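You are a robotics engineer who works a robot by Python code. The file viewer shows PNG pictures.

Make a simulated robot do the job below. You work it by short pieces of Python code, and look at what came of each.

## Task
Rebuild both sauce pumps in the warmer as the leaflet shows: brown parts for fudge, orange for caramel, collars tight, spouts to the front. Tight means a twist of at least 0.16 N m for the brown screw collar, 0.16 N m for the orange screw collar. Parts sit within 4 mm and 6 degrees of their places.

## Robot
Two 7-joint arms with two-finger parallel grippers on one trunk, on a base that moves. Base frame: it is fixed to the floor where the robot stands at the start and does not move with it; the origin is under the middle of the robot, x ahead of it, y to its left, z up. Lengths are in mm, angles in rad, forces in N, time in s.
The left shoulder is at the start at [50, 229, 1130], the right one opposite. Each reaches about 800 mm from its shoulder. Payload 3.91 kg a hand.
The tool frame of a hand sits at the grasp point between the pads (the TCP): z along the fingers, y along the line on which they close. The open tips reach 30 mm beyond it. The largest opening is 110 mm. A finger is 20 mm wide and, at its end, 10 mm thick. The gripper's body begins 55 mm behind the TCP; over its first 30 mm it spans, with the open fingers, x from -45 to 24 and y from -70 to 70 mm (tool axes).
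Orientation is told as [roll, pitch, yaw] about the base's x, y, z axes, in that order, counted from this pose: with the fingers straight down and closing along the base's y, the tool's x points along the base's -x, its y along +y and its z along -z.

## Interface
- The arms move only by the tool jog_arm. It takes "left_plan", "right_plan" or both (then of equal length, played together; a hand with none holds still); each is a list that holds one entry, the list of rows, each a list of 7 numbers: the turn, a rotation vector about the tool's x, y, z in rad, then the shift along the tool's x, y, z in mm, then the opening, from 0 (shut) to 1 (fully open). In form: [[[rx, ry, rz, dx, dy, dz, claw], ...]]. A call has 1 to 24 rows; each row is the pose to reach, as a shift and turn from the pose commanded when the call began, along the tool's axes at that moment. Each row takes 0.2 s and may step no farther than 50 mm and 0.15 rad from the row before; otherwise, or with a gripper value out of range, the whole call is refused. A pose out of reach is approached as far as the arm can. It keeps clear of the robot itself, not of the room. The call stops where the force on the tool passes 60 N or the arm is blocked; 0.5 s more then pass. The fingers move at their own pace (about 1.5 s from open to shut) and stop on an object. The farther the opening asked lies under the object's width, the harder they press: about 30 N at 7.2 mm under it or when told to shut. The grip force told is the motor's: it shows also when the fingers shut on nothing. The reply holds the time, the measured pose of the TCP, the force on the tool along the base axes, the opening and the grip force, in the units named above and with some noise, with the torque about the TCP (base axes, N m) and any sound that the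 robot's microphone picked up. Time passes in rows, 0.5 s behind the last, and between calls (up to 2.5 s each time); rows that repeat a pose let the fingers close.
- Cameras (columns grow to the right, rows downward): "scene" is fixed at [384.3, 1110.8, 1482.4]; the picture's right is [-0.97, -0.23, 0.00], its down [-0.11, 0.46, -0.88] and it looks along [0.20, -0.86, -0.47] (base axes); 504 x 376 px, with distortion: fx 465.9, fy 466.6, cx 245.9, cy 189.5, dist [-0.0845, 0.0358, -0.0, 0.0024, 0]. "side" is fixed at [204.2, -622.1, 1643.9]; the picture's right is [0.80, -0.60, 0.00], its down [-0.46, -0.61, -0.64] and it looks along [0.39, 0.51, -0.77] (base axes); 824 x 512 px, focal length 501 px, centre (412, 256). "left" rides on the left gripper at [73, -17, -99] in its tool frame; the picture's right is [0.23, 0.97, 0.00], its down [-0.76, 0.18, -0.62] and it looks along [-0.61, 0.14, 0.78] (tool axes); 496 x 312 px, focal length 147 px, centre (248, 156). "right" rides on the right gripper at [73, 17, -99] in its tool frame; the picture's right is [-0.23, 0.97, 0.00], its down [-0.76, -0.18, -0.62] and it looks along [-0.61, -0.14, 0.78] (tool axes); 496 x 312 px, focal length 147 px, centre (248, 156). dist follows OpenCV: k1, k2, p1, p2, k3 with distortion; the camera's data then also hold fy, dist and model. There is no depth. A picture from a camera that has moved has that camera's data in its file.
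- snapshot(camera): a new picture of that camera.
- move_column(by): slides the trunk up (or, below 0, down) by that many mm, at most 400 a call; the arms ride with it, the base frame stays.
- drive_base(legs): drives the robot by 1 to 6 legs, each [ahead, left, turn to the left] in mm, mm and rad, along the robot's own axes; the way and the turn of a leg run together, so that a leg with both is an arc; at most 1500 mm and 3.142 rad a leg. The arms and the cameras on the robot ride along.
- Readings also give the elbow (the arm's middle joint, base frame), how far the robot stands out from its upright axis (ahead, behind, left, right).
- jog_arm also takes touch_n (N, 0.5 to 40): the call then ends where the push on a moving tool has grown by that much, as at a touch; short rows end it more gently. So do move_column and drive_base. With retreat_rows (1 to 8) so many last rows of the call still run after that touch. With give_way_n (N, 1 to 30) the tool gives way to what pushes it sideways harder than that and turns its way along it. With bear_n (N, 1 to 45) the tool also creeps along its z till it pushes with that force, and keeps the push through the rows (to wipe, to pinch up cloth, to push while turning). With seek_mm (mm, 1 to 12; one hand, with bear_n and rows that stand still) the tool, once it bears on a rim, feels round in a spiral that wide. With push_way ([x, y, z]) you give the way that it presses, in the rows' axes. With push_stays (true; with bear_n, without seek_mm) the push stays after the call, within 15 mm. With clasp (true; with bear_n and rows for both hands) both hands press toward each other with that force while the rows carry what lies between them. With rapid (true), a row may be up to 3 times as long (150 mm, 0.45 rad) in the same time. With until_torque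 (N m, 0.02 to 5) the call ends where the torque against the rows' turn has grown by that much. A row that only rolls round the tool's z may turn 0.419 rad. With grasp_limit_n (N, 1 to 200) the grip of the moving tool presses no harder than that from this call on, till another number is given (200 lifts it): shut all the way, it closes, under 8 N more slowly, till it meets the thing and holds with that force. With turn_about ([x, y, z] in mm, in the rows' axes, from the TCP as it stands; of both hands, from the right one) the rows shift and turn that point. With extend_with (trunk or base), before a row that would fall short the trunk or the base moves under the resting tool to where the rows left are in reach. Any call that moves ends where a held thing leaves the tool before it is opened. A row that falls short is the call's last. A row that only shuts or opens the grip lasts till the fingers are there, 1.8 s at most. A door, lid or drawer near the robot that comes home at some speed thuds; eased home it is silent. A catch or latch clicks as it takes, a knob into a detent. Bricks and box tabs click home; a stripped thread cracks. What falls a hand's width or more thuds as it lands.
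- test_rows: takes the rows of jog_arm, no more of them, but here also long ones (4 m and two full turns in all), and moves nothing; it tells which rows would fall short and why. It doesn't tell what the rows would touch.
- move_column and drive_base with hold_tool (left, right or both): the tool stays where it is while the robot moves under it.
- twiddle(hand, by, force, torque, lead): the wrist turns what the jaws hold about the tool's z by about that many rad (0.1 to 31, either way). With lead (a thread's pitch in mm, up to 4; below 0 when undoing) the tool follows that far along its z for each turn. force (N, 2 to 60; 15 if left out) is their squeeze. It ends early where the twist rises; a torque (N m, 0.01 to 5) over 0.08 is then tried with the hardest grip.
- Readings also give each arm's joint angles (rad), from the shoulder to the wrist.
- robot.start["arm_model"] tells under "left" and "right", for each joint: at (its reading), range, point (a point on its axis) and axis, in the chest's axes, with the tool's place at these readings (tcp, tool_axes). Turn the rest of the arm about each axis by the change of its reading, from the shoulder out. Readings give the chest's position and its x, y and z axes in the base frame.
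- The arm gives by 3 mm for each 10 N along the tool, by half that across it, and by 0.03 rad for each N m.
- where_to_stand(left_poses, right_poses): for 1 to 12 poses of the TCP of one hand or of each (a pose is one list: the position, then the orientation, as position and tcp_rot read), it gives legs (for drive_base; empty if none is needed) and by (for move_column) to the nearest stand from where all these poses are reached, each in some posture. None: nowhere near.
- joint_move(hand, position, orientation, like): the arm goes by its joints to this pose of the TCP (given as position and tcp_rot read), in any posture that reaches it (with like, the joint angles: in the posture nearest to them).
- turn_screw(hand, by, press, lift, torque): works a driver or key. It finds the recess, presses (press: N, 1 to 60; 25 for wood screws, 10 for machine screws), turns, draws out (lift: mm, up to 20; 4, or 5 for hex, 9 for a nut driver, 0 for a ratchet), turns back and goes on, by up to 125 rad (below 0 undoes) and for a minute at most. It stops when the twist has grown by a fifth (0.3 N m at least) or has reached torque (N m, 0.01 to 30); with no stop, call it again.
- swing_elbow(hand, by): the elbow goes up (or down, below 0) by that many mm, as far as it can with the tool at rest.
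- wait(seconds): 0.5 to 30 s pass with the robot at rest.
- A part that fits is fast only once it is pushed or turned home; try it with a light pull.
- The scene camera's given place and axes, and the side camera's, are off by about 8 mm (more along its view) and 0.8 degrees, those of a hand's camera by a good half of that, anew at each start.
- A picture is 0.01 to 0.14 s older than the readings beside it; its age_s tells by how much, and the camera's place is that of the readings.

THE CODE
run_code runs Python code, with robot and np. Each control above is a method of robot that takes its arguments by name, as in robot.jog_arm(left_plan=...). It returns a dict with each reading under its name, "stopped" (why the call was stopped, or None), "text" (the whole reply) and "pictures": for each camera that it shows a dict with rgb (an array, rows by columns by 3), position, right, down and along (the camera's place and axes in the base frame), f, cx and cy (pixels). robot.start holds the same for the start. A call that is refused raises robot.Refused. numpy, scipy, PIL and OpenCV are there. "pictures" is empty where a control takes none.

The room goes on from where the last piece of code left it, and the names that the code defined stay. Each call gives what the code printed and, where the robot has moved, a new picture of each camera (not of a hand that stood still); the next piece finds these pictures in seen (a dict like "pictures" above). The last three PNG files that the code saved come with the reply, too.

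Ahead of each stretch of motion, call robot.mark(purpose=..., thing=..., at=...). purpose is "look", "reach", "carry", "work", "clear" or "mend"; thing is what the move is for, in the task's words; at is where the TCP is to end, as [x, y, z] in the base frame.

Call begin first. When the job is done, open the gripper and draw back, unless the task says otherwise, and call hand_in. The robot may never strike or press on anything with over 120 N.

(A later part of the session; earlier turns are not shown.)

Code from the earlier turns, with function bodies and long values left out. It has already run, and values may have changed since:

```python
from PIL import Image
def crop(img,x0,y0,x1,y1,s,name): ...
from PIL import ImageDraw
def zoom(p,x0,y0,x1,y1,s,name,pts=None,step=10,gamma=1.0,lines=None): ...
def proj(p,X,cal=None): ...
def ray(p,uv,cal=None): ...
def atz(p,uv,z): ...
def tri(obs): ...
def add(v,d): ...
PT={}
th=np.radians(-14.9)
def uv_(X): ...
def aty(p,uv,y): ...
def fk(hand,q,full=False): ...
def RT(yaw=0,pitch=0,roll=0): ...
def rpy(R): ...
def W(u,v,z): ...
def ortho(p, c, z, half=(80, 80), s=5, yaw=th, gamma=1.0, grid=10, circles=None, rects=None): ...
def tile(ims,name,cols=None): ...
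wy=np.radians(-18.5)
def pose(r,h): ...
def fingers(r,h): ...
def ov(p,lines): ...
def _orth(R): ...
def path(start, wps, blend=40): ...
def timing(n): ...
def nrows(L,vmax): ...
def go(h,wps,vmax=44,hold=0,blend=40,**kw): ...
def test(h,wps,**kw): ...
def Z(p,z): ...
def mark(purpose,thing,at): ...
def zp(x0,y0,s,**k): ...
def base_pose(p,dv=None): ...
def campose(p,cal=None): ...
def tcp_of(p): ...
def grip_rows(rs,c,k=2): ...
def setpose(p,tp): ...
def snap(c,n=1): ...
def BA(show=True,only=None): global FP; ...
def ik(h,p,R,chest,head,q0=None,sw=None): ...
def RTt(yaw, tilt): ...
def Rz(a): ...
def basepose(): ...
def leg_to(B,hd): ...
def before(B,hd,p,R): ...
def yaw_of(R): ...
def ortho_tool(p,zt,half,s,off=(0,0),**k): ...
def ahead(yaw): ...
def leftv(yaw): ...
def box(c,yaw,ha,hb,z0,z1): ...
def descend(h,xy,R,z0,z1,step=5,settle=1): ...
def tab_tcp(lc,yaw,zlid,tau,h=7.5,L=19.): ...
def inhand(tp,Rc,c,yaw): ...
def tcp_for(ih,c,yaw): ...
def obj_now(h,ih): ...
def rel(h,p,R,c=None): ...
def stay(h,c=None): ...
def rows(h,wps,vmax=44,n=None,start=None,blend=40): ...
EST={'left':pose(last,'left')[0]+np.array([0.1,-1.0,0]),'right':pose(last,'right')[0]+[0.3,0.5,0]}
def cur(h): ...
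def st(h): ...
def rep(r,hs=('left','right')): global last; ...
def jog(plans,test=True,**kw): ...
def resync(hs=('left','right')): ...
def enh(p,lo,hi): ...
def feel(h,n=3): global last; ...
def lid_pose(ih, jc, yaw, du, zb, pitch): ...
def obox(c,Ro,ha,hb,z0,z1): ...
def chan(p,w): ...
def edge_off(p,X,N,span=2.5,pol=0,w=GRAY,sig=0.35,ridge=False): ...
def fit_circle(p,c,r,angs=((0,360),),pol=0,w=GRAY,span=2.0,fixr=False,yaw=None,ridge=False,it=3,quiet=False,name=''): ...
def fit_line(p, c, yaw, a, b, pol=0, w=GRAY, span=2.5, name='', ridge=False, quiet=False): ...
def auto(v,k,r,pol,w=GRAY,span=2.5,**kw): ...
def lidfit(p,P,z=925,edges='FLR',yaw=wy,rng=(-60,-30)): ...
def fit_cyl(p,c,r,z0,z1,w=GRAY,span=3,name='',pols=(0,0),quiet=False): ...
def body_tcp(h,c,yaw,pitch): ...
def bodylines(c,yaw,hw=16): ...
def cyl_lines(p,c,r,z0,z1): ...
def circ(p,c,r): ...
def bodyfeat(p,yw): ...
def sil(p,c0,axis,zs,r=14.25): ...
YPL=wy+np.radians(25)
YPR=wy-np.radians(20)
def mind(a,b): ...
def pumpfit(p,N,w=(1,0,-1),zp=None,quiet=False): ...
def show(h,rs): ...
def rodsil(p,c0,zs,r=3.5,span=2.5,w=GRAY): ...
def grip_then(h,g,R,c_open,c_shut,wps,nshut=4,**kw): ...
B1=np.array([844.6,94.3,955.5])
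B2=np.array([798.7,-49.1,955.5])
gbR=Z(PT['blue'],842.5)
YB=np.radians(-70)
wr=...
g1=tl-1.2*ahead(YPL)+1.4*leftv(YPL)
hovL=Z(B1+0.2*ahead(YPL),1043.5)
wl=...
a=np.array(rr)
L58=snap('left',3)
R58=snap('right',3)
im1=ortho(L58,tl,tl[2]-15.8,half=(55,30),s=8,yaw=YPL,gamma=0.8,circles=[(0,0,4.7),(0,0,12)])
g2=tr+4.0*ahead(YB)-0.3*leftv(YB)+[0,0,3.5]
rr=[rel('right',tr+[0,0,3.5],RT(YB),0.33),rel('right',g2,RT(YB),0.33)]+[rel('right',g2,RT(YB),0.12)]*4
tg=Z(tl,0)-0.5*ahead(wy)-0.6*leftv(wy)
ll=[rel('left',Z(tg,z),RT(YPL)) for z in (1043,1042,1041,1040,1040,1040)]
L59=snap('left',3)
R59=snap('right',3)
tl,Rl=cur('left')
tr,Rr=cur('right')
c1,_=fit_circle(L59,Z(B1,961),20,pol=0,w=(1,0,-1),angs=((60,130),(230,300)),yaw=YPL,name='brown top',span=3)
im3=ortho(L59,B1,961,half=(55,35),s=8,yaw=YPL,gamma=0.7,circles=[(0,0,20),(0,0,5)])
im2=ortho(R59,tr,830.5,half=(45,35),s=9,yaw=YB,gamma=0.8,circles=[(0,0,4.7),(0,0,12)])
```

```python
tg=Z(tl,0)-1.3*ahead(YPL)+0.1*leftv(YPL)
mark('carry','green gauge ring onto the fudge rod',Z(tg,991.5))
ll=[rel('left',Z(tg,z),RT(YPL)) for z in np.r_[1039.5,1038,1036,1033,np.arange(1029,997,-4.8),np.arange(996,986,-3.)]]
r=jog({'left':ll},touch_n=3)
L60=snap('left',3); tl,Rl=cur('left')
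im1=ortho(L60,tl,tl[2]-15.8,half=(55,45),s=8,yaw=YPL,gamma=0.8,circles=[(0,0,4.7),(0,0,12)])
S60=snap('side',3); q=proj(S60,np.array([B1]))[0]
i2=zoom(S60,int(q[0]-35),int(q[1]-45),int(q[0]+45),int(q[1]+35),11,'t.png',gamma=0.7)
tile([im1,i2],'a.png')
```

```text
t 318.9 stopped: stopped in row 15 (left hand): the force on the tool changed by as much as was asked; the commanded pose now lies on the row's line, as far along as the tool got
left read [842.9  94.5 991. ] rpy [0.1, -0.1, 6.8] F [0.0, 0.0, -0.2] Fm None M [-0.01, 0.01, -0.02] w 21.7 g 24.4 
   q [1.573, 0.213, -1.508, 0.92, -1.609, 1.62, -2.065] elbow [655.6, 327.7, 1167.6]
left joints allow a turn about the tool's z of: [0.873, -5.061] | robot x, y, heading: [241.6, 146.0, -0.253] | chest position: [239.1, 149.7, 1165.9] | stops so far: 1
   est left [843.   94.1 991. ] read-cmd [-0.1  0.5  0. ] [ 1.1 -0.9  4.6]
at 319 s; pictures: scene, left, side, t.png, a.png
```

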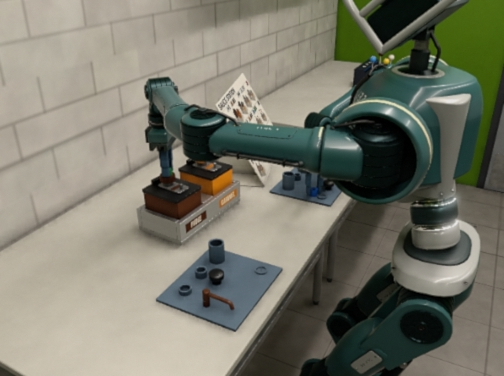

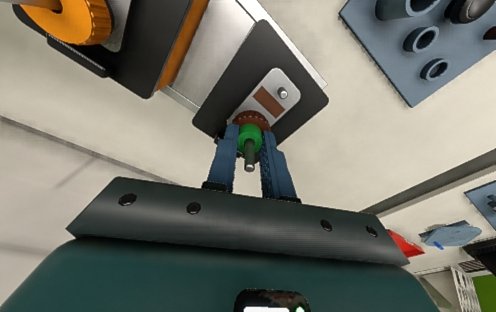

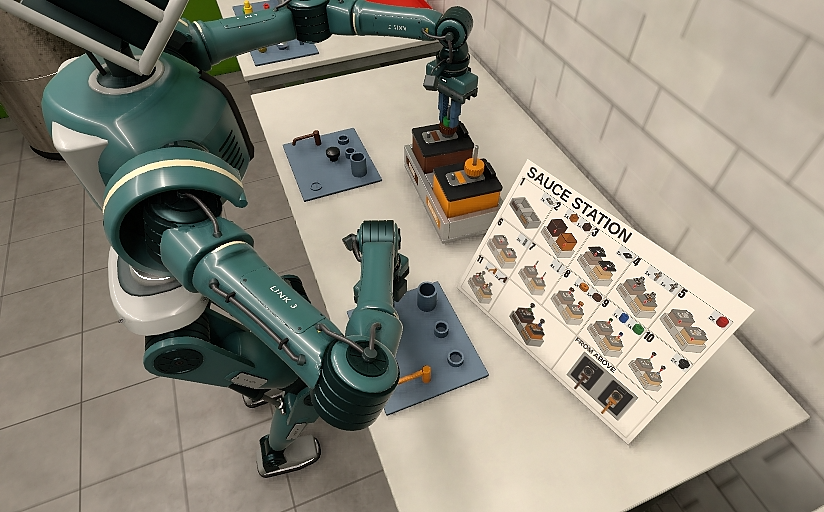

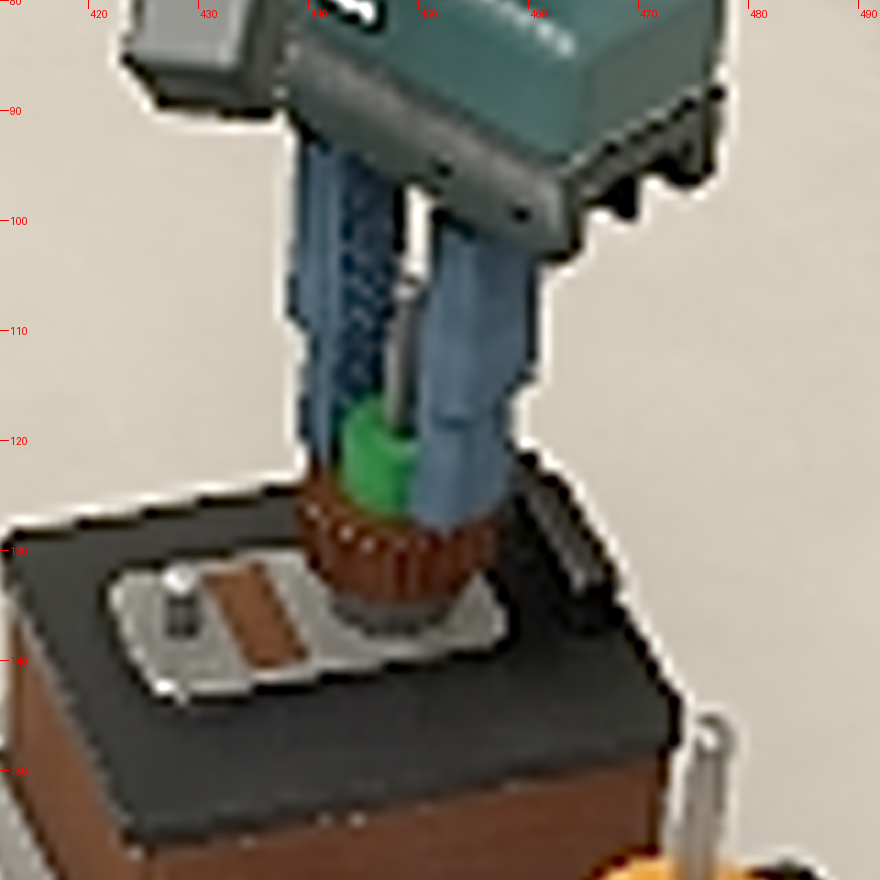

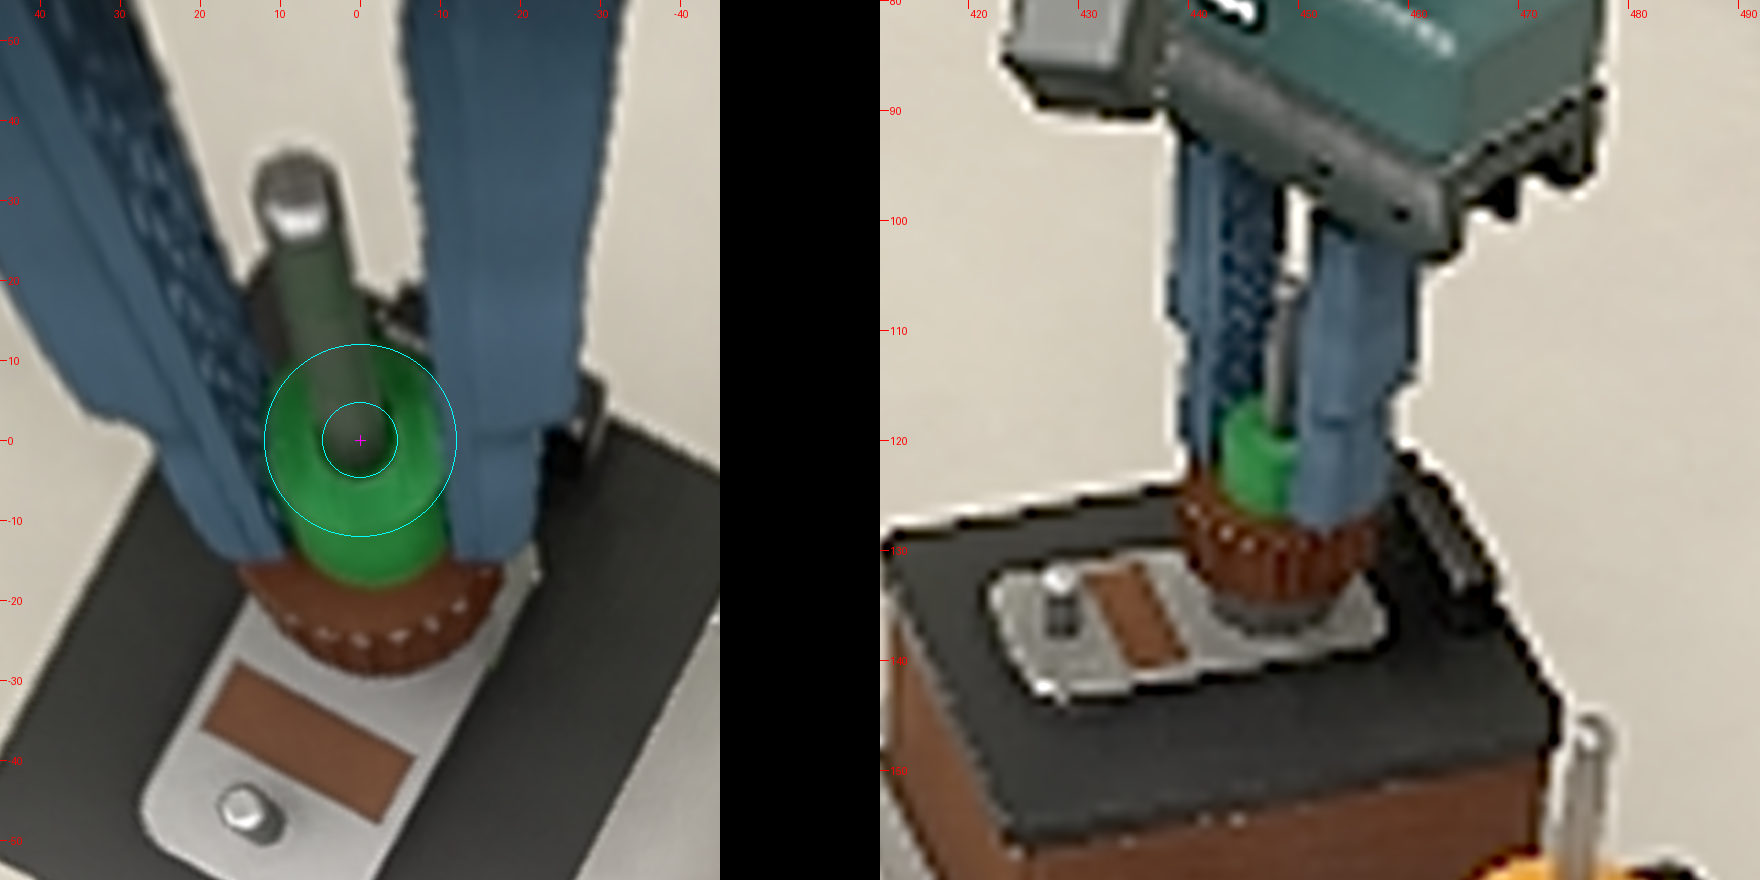

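```python
k1=W(547,468,830); k2=W(480,-83,830)
ims=[]
for nm,k in (('L34',k1),('L36',k1),('L41',k1),('L45',k1),('L47',k1),('R38',k2),('R40',k2),('R52',k2),('R51',k2),('R41',k2),('S60',k1),('S54',k2),('C54',k1),('S34',k2)):
    p=globals()[nm]; q=proj(p,np.array([k]))[0]; d=np.linalg.norm(k-np.array(p['position'])); hw=int(max(16,min(60,p['f']*38/d*1.3)))
    im=zoom(p,int(q[0]-hw),int(q[1]-hw),int(q[0]+hw),int(q[1]+hw),190/hw,'t.png',gamma=0.55,step=20,pts=[q]); ImageDraw.Draw(im).text((300,360),nm,fill=(255,255,0)); ims.append(im)
tile(ims,'a.png',cols=5)
```

```text
at 319 s; pictures: t.png, a.png
```

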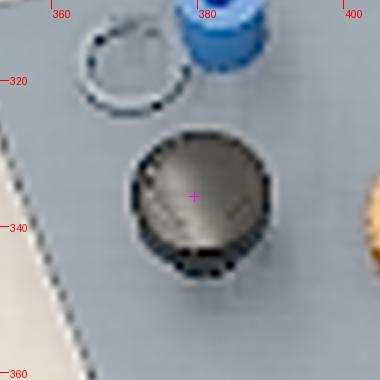

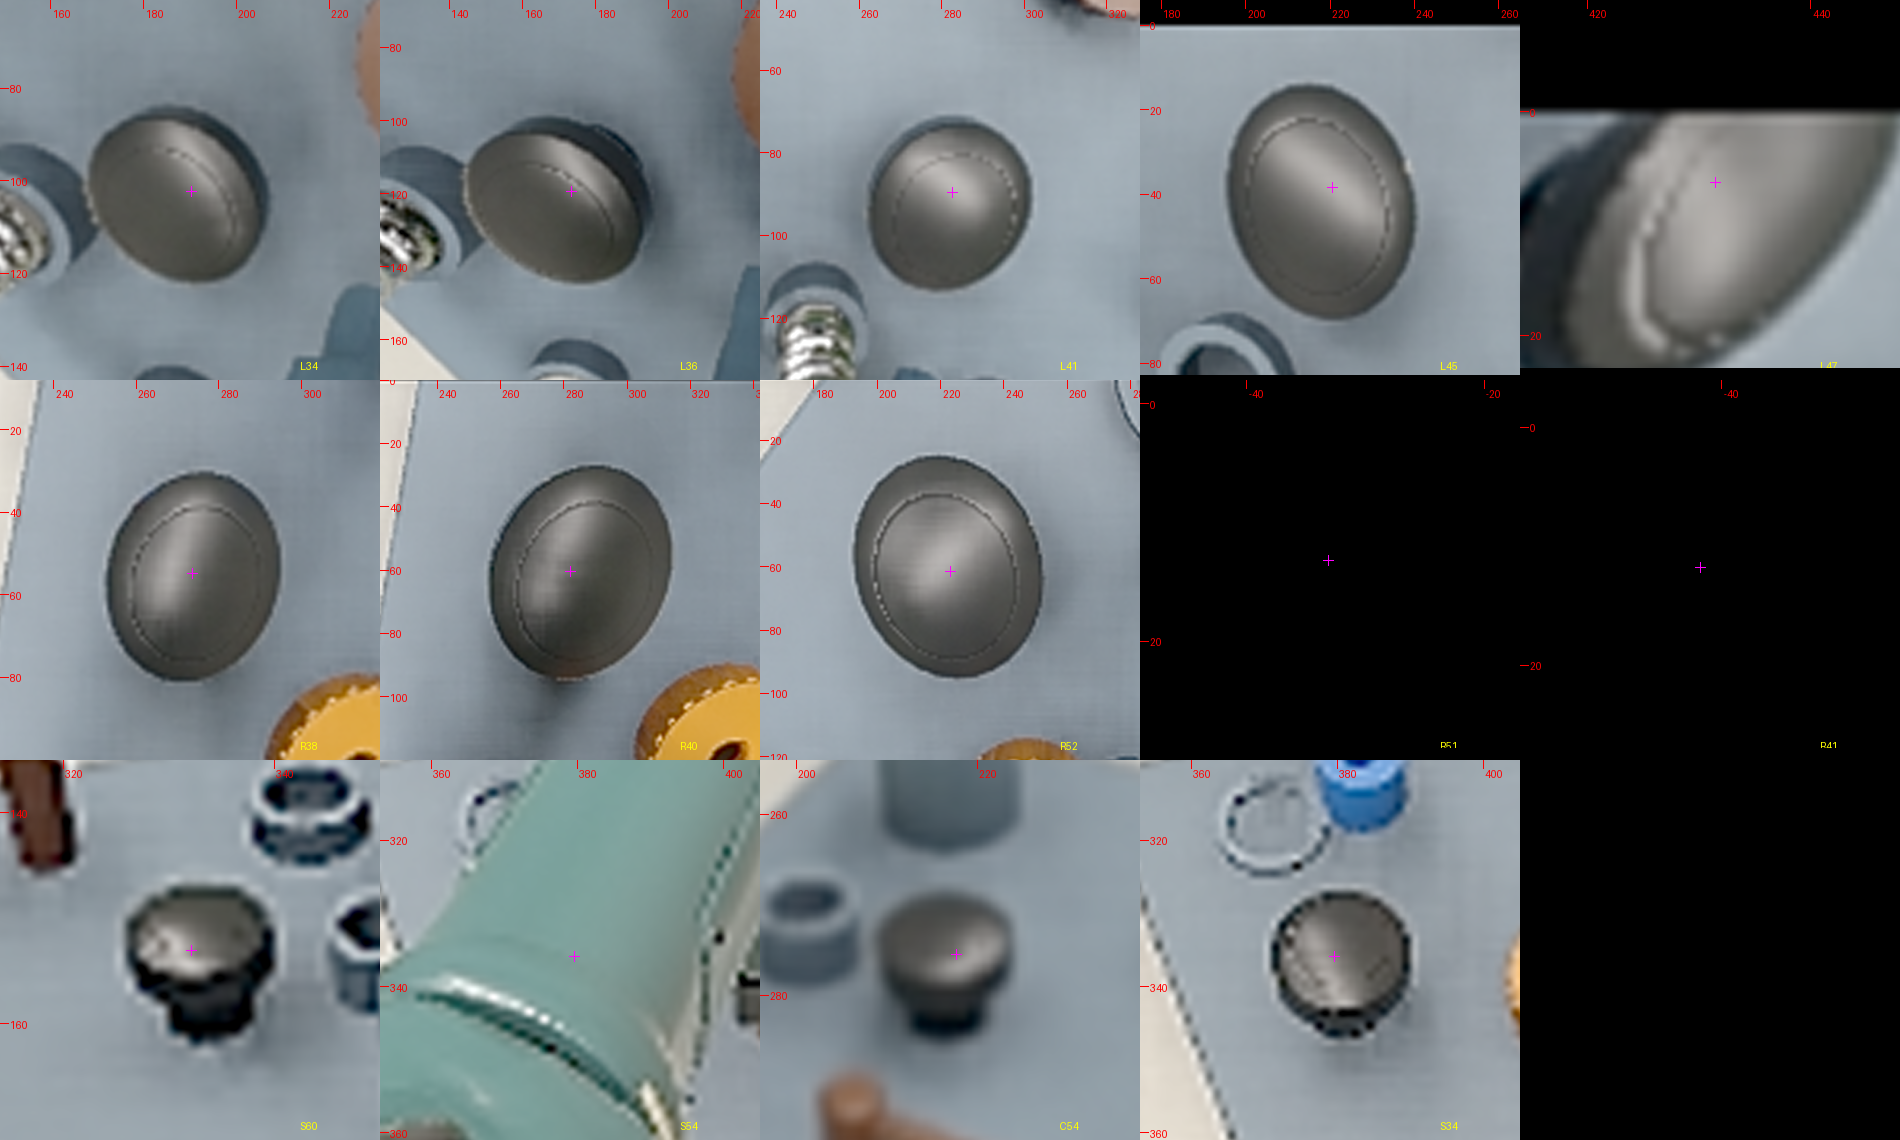

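```python
def farangs(p,c,yaw,half=75):
    v=np.array(c)-np.array(p['position']); a=np.degrees(np.arctan2(v[1],v[0])-yaw); return ((a-half,a+half),)
for k,names in ((k1+[1.5,-0.5,0],('L34','L36','L41','L45')),(k2+[0.5,-0.5,0],('R38','R40','R52','R43'))):
    for z in (829,832,835):
        o=[]
        for nm in names[:4 if names[0]=='L34' else 3]:
            p=globals()[nm]; c_,r_=fit_circle(p,Z(k,z),17,pol=1,w=(0,0,1),angs=farangs(p,k,th,100),span=4,quiet=True); o.append([*c_[:2],r_])
        print(z,np.round(o,1).tolist())
```

```text
829 [[654.4, 312.2, 18.7], [652.5, 312.7, 17.7], [653.5, 313.5, 18.4], [653.7, 310.4, 18.7]]
832 [[652.8, 312.0, 18.3], [654.9, 313.6, 18.1], [652.9, 312.6, 18.0], [653.4, 310.8, 18.3]]
835 [[651.2, 311.7, 17.9], [652.6, 313.2, 17.6], [652.3, 311.7, 17.6], [653.2, 311.3, 18.0]]
829 [[442.9, -206.0, 18.6], [445.0, -205.9, 18.9], [443.2, -205.3, 19.0]]
832 [[442.4, -205.7, 18.3], [444.3, -205.6, 18.5], [443.3, -204.7, 18.5]]
835 [[442.0, -205.5, 17.9], [443.6, -205.2, 17.9], [443.5, -204.2, 18.0]]
at 319 s; pictures: none, as the robot has not moved
```

```python
PT['knob1']=np.array([652.6,312.0,834]); PT['knob2']=np.array([443.2,-205.2,834])
EST['right'][2]=845.2
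tl,Rl=cur('left'); tr,Rr=cur('right')
gkL=Z(PT['knob1'],847.5)
wl=[(Z(tl,1062),RT(YPL),0.38,18),(Z(tl+0.55*(gkL-tl),1000),RT(YPL),0.44,70),(Z(gkL,905),RT(YPL),0.44,25),(gkL,RT(YPL),0.44)]
hovR=Z(B2-0.9*ahead(YPR)+0.3*leftv(YPR),1048.5)
wr=[(Z(tr,935),RT(YB),0.12,45),(W(640,90,1060),RT(YPR-0.12),0.12,90),(Z(hovR,1074),RT(YPR),0.12,16),(hovR,RT(YPR),0.12)]
rr=[stay('right')]+rows('right',wr,n=15)
ll=[stay('left',0.30)]+rows('left',wl,n=15)
print(len(ll),len(rr)); print(mind(ll,rr)); show('left',ll); show('right',rr)
assert mind(ll,rr).min()>260
mark('carry','blue gauge ring to the caramel pump (left hand lets go and reaches for the knob)',hovR)
r=jog({'left':ll+[ll[-1]],'right':rr+[rr[-1]]})
L61=snap('left',3); R61=snap('right',3)
tl,Rl=cur('left'); tr,Rr=cur('right')
c2,_=fit_circle(R61,Z(B2,961),20,pol=0,w=(1,0,-1),angs=((60,130),(230,300)),yaw=YPR,name='orange top',span=3)
c2h,_=fit_circle(R61,Z(B2,961),5,pol=1,w=(1,0,0),angs=((100,260),),yaw=YPR,name='orange hole',span=2.5,fixr=True)
cbl,_=fit_circle(R61,Z(tr,tr[2]-14.7),4.7,pol=1,w=(0,1,0),yaw=YPR,name='blue hole',span=2)
cbl2,_=fit_circle(R61,Z(tr,tr[2]-14.7),12,pol=-1,w=(-1,0,1),angs=((-50,50),),yaw=YPR,name='blue back',span=2,fixr=True)
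cbl3,_=fit_circle(R61,Z(tr,tr[2]-37),12,pol=-1,w=(-1,0,1),angs=((130,230),),yaw=YPR,name='blue foot',span=2,fixr=True)
ck,_=fit_circle(L61,Z(tl,834),18,pol=1,w=(0,0,1),angs=((-70,70),),yaw=YPL,name='knob rim',span=4,fixr=True)
im1=ortho(R61,tr,tr[2]-14.7,half=(55,30),s=8,yaw=YPR,gamma=0.8,circles=[(0,0,4.7),(0,0,12)])
im3=ortho(R61,B2,961,half=(55,35),s=8,yaw=YPR,gamma=0.9,circles=[(0,0,20),(0,0,5)])
im2=ortho(L61,tl,834,half=(45,40),s=9,yaw=YPL,gamma=0.6,circles=[(0,0,18)])
tile([im1,im3,im2],'a.png'); Image.open('a.png').resize((1944,792)).save('a.png')
```

```text
16 16
[439. 439. 439. 436. 418. 391. 366. 348. 336. 332. 337. 354. 378. 387. 389. 389.]
left
[[ 790  790  790  789  762  734  705  678  651  626  601  577  555  550  550  550]
 [ 308  308  308  309  327  346  365  384  401  419  435  452  466  469  469  469]
 [ 991 1000 1020 1053 1048 1035 1022 1007  990  971  949  928  903  873  854  847]]
right
[[ 510  510  510  511  524  546  569  592  618  647  678  712  747  776  784  784]
 [ -29  -29  -29  -28  -16    4   25   46   67   88  107  124  141  155  159  159]
 [ 845  854  876  911  945  970  992 1014 1034 1050 1061 1067 1070 1072 1056 1048]]
t 322.7 stopped: None
left read [654.2 312.4 845.7] rpy [0.3, 0.0, 6.6] F [0.6, 0.6, 0.2] Fm None M [0.02, 0.01, -0.01] w 48.1 g 0.0 
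   q [1.215, 1.114, -1.63, 2.101, -1.908, 1.333, -1.74] elbow [553.2, 584.4, 1114.9]
right read [ 797.   -47.1 1047.8] rpy [0.4, 0.0, -38.5] F [0.6, -0.8, -0.8] Fm None M [0.02, -0.01, -0.02] w 21.7 g 26.8 
   q [1.669, 0.106, -1.503, 0.86, -1.545, 1.688, -1.962] elbow [528.6, -173.3, 1201.8]
left joints allow a turn about the tool's z of: [1.222, -4.712] | right joints allow a turn about the tool's z of: [4.887, -1.047] | robot x, y, heading: [241.6, 146.0, -0.253] | chest position: [240.0, 150.0, 1169.4] | stops so far: 1
   est left [652.8 312.1 847.2] read-cmd [ 1.6  0.4 -1.8] [5.  0.6 1.6]
   est right [ 798.   -48.1 1048.4] read-cmd [-1.2  1.2 -0.7] [ 5.5 -4.4 -0. ]
orange top centre [798.66, -51.01, 961.0] shift(u,v) [1.16, -1.52] r 20.56 mad 0.19 n 34 / 36
orange hole centre [798.57, -51.44, 961.0] shift(u,v) [1.36, -1.91] r 5 mad 0.12 n 36 / 40
blue hole centre [797.18, -47.84, 1033.7] shift(u,v) [-0.83, -0.29] r 4.95 mad 0.09 n 90 / 90
blue back centre [797.48, -48.48, 1033.7] shift(u,v) [-0.19, -0.61] r 12 mad 0.1 n 25 / 25
blue foot centre [797.52, -48.26, 1011.4] shift(u,v) [-0.29, -0.41] r 12 mad 0.02 n 25 / 25
knob rim centre [653.47, 313.35, 834.0] shift(u,v) [0.78, 1.21] r 18 mad 0.11 n 35 / 35
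at 323 s; pictures: scene, right, left, side, a.png
```

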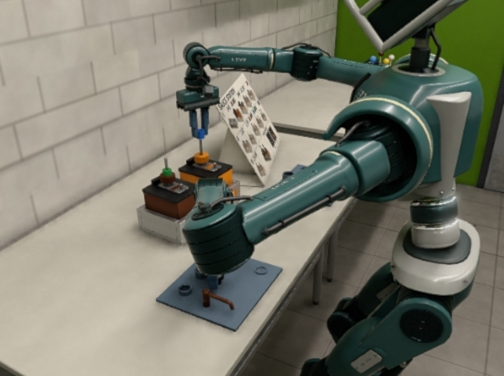

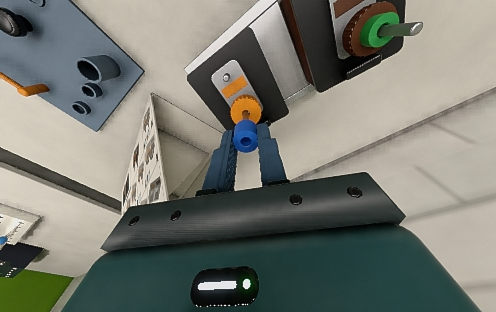

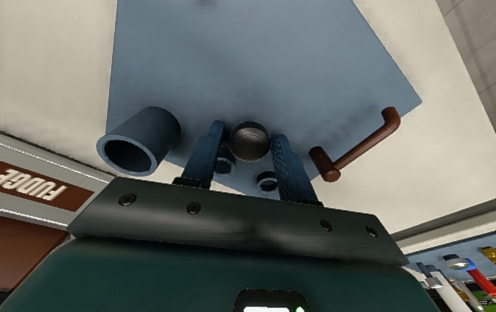

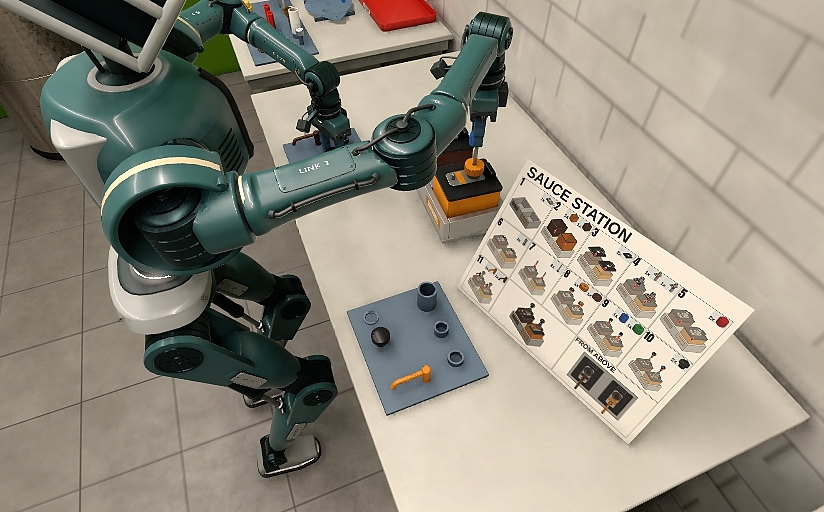

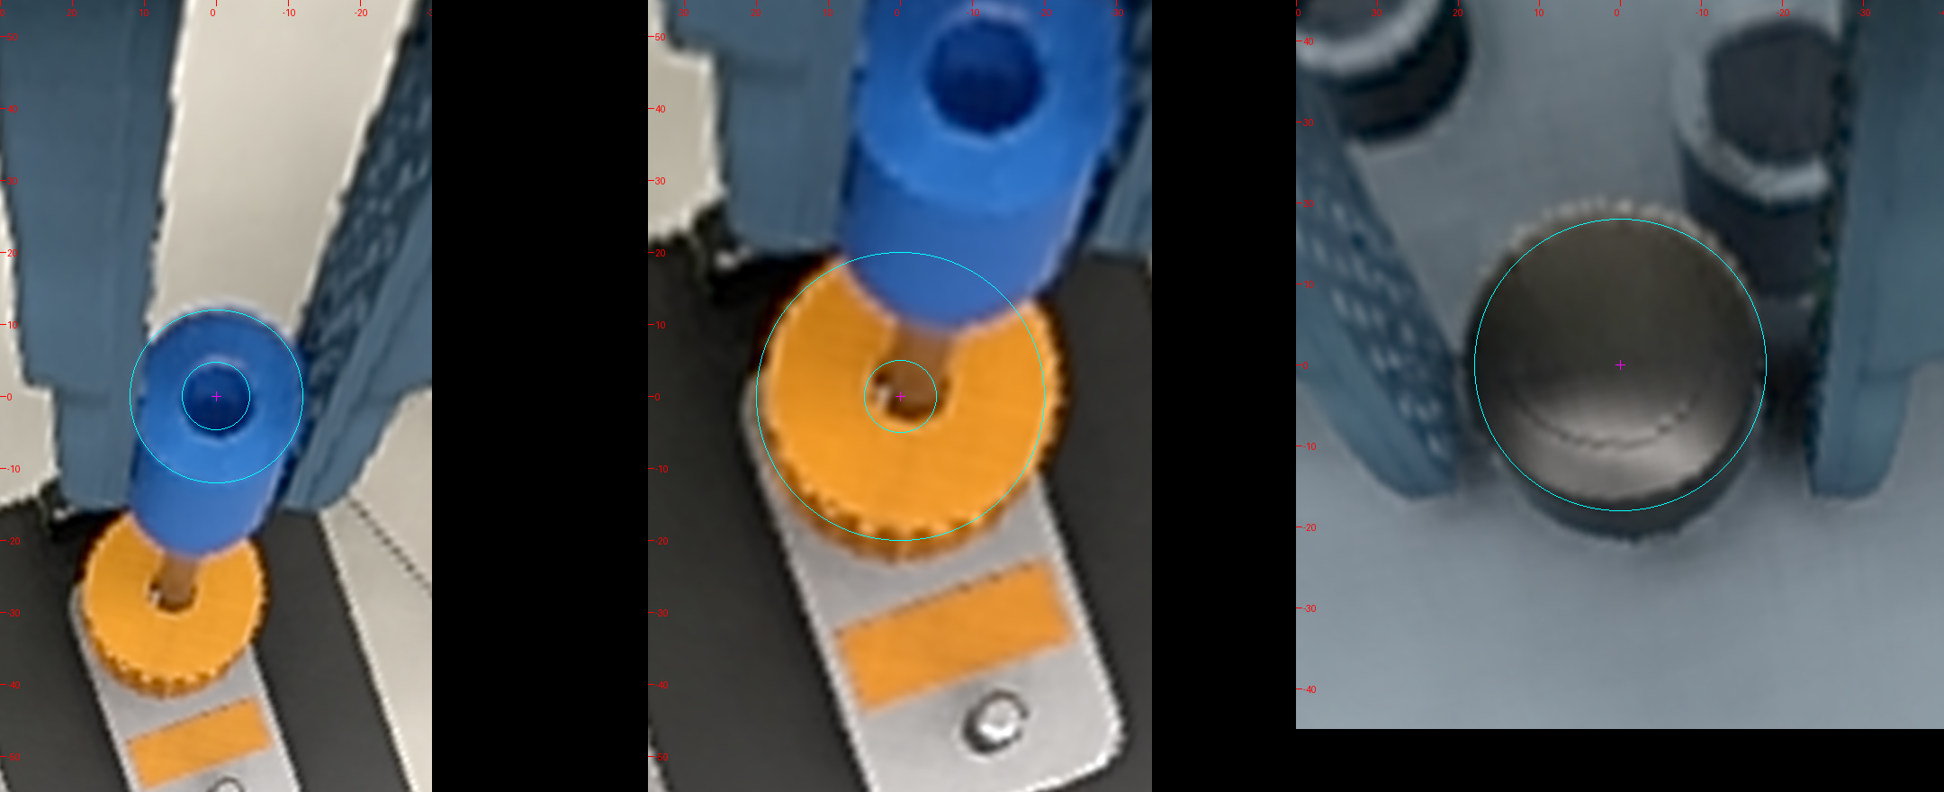

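```python
tg=Z(tr,0)+1.3*ahead(wy)-2.3*leftv(wy)
gk=tl+0.6*ahead(YPL)+0.8*leftv(YPL)
mark('carry','blue gauge ring over the caramel rod (left hand grips the knob)',Z(tg,1046.5))
rr=[rel('right',Z(tg,z),RT(YPR)) for z in (1048,1047,1046.5,1046.5,1046.5)]
ll=[rel('left',gk,RT(YPL),0.44)]+[rel('left',gk,RT(YPL),0.0)]*4
r=jog({'left':ll,'right':rr})
L62=snap('left',3); R62=snap('right',3)
tl,Rl=cur('left'); tr,Rr=cur('right')
c2,_=fit_circle(R62,Z(B2,961),20,pol=0,w=(1,0,-1),angs=((60,130),(230,300)),yaw=YPR,name='orange top',span=3)
c2h,_=fit_circle(R62,Z(c2,961),5,pol=1,w=(1,0,0),angs=((100,260),),yaw=YPR,name='orange hole',span=2.5,fixr=True)
cbl3,_=fit_circle(R62,Z(tr,tr[2]-37),12,pol=-1,w=(-1,0,1),angs=((130,230),),yaw=YPR,name='blue foot',span=2,fixr=True)
ck,_=fit_circle(L62,Z(tl,834),18,pol=1,w=(0,0,1),angs=((-55,55),),yaw=YPL,name='knob rim',span=4,fixr=True)
im3=ortho(R62,B2,961,half=(55,35),s=8,yaw=YPR,gamma=0.9,circles=[(0,0,20),(0,0,5)])
im2=ortho(L62,tl,834,half=(45,40),s=9,yaw=YPL,gamma=0.6,circles=[(0,0,18)])
tile([im3,im2],'a.png')
```

```text
t 324.2 stopped: None
left read [653.4 311.4 847.4] rpy [-0.3, -0.2, 6.6] F [0.1, -0.4, 0.2] Fm [0.47, -0.15, 0.33] M [0.01, 0.0, -0.01] w 34.5 g 29.5 
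   q [1.215, 1.121, -1.627, 2.101, -1.904, 1.325, -1.745] elbow [552.8, 582.3, 1114.2]
right read [ 798.8  -49.5 1047.2] rpy [0.4, 0.0, -38.7] F [0.8, 0.7, 0.3] Fm [0.06, 0.1, 0.2] M [0.0, 0.03, 0.0] w 21.7 g 27.0 
   q [1.667, 0.108, -1.503, 0.855, -1.546, 1.686, -1.969] elbow [523.4, -176.3, 1201.2]
left joints allow a turn about the tool's z of: [1.222, -4.712] | right joints allow a turn about the tool's z of: [4.887, -0.873] | robot x, y, heading: [241.6, 146.0, -0.253] | chest position: [239.9, 150.0, 1169.4] | stops so far: 1
   est left [653.3 312.9 847.2] read-cmd [ 0.1 -1.5  0.2] [-5.6 -3.7  1.5]
   est right [ 798.5  -50.7 1046.5] read-cmd [0.3 1.2 0.7] [ 5.5 -4.4 -4. ]
orange top centre [798.3, -50.62, 961.0] shift(u,v) [0.63, -1.43] r 20.53 mad 0.18 n 34 / 36
orange hole centre [798.31, -50.39, 961.0] shift(u,v) [-0.14, 0.18] r 5 mad 0.1 n 40 / 40
blue foot centre [797.99, -50.92, 1009.5] shift(u,v) [-0.28, -0.48] r 12 mad 0.03 n 25 / 25
knob rim centre [652.22, 313.66, 834.0] shift(u,v) [-1.04, 0.86] r 18 mad 0.18 n 28 / 28
at 324 s; pictures: scene, left, side, a.png
```

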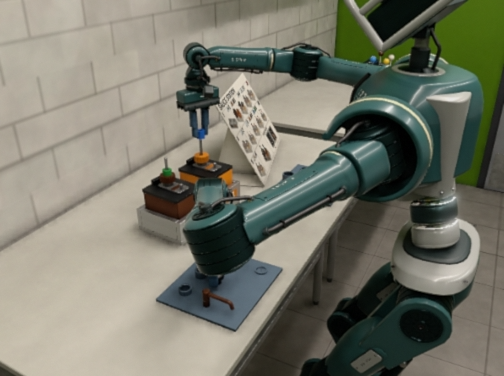

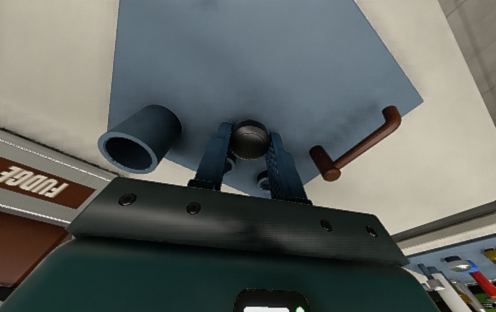

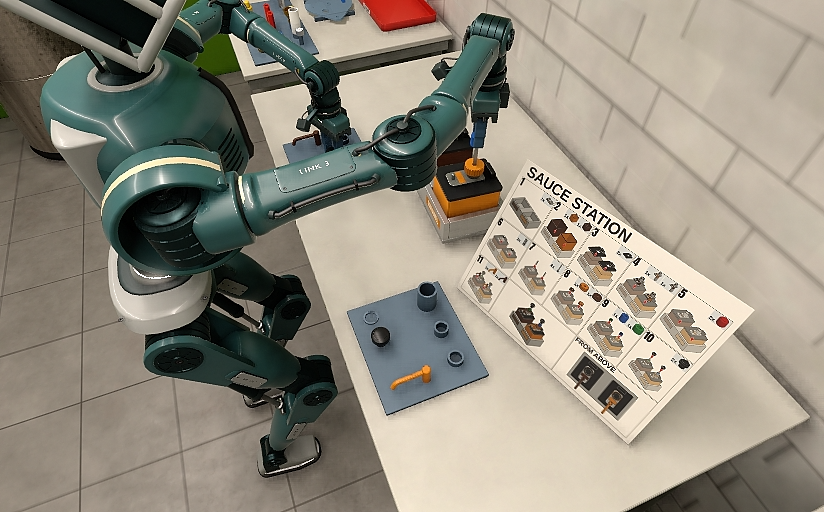

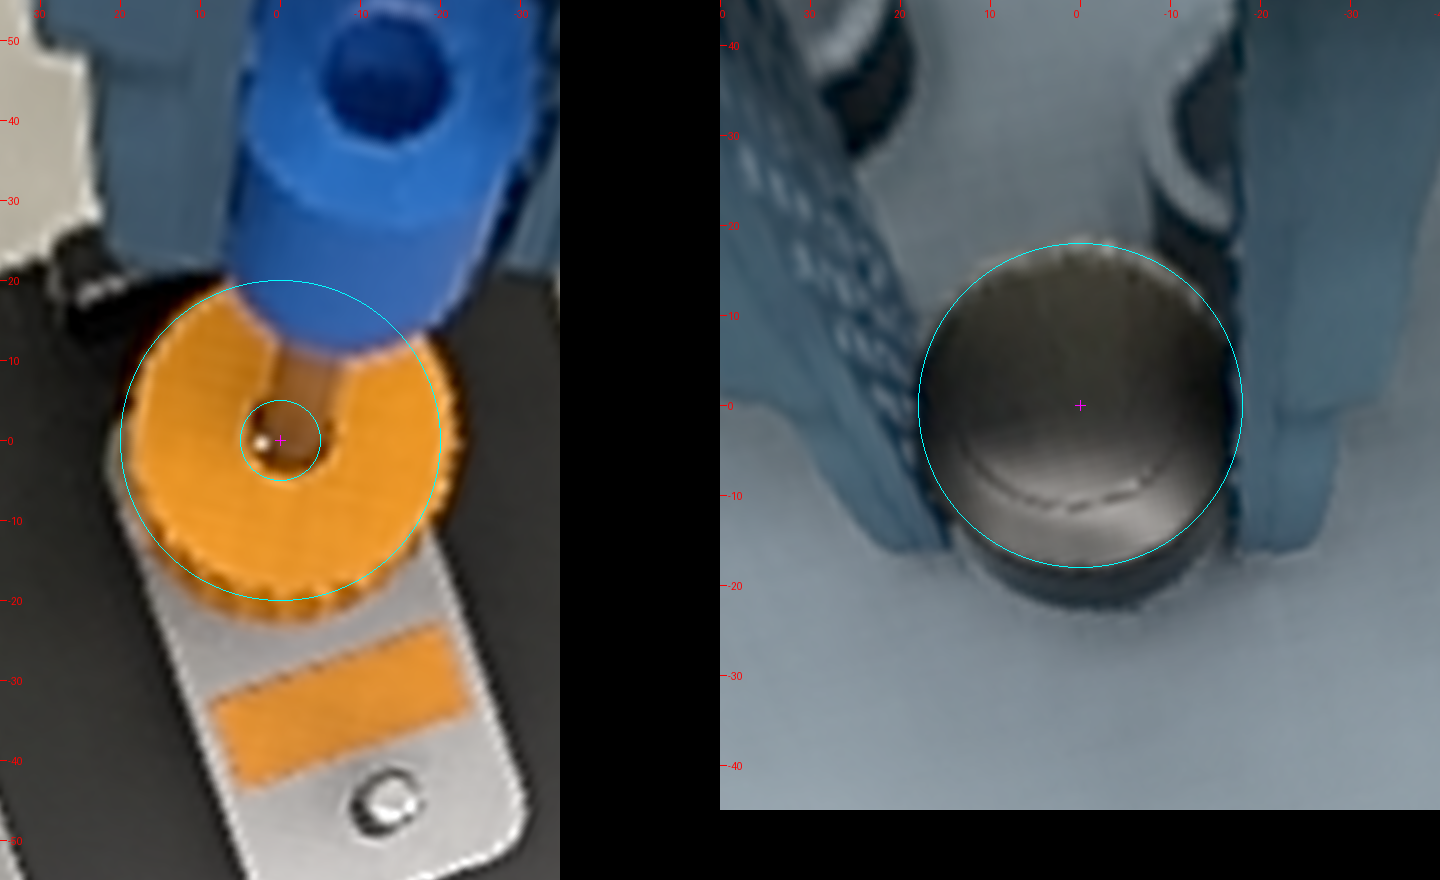

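```python
tg=Z(tr,0)+np.array([0.0,0.3,0])
mark('carry','blue gauge ring onto the caramel rod',Z(tg,998))
rr=[rel('right',Z(tg,z),RT(YPR)) for z in np.r_[1045,1043,1040,np.arange(1036,1004,-4.8),np.arange(1003,992,-3.)]]
r=jog({'right':rr},touch_n=3)
R63=snap('right',3); tr,Rr=cur('right')
im1=ortho(R63,tr,tr[2]-14.7,half=(55,45),s=8,yaw=YPR,gamma=0.8,circles=[(0,0,4.7),(0,0,12)])
C63=snap('scene',3); q=proj(C63,np.array([B2]))[0]
i2=zoom(C63,int(q[0]-50),int(q[1]-35),int(q[0]+35),int(q[1]+40),11,'t.png',gamma=0.7)
tile([im1,i2],'a.png')
```

```text
t 327.9 stopped: stopped in row 14 (right hand): the force on the tool changed by as much as was asked; the commanded pose now lies on the row's line, as far along as the tool got
right read [797.2 -50.1 994.9] rpy [0.4, 0.0, -38.7] F [0.4, -0.4, 0.2] Fm None M [0.0, 0.0, -0.03] w 21.7 g 26.9 
   q [1.585, 0.133, -1.534, 0.902, -1.581, 1.602, -1.95] elbow [526.5, -182.0, 1175.3]
right joints allow a turn about the tool's z of: [4.887, -1.047] | robot x, y, heading: [241.6, 146.0, -0.253] | chest position: [239.9, 150.0, 1169.3] | stops so far: 1
   est right [798.4 -50.4 994.9] read-cmd [-1.3  0.3  0. ] [ 5.5 -4.4 -4. ]
at 328 s; pictures: scene, right, side, t.png, a.png
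```

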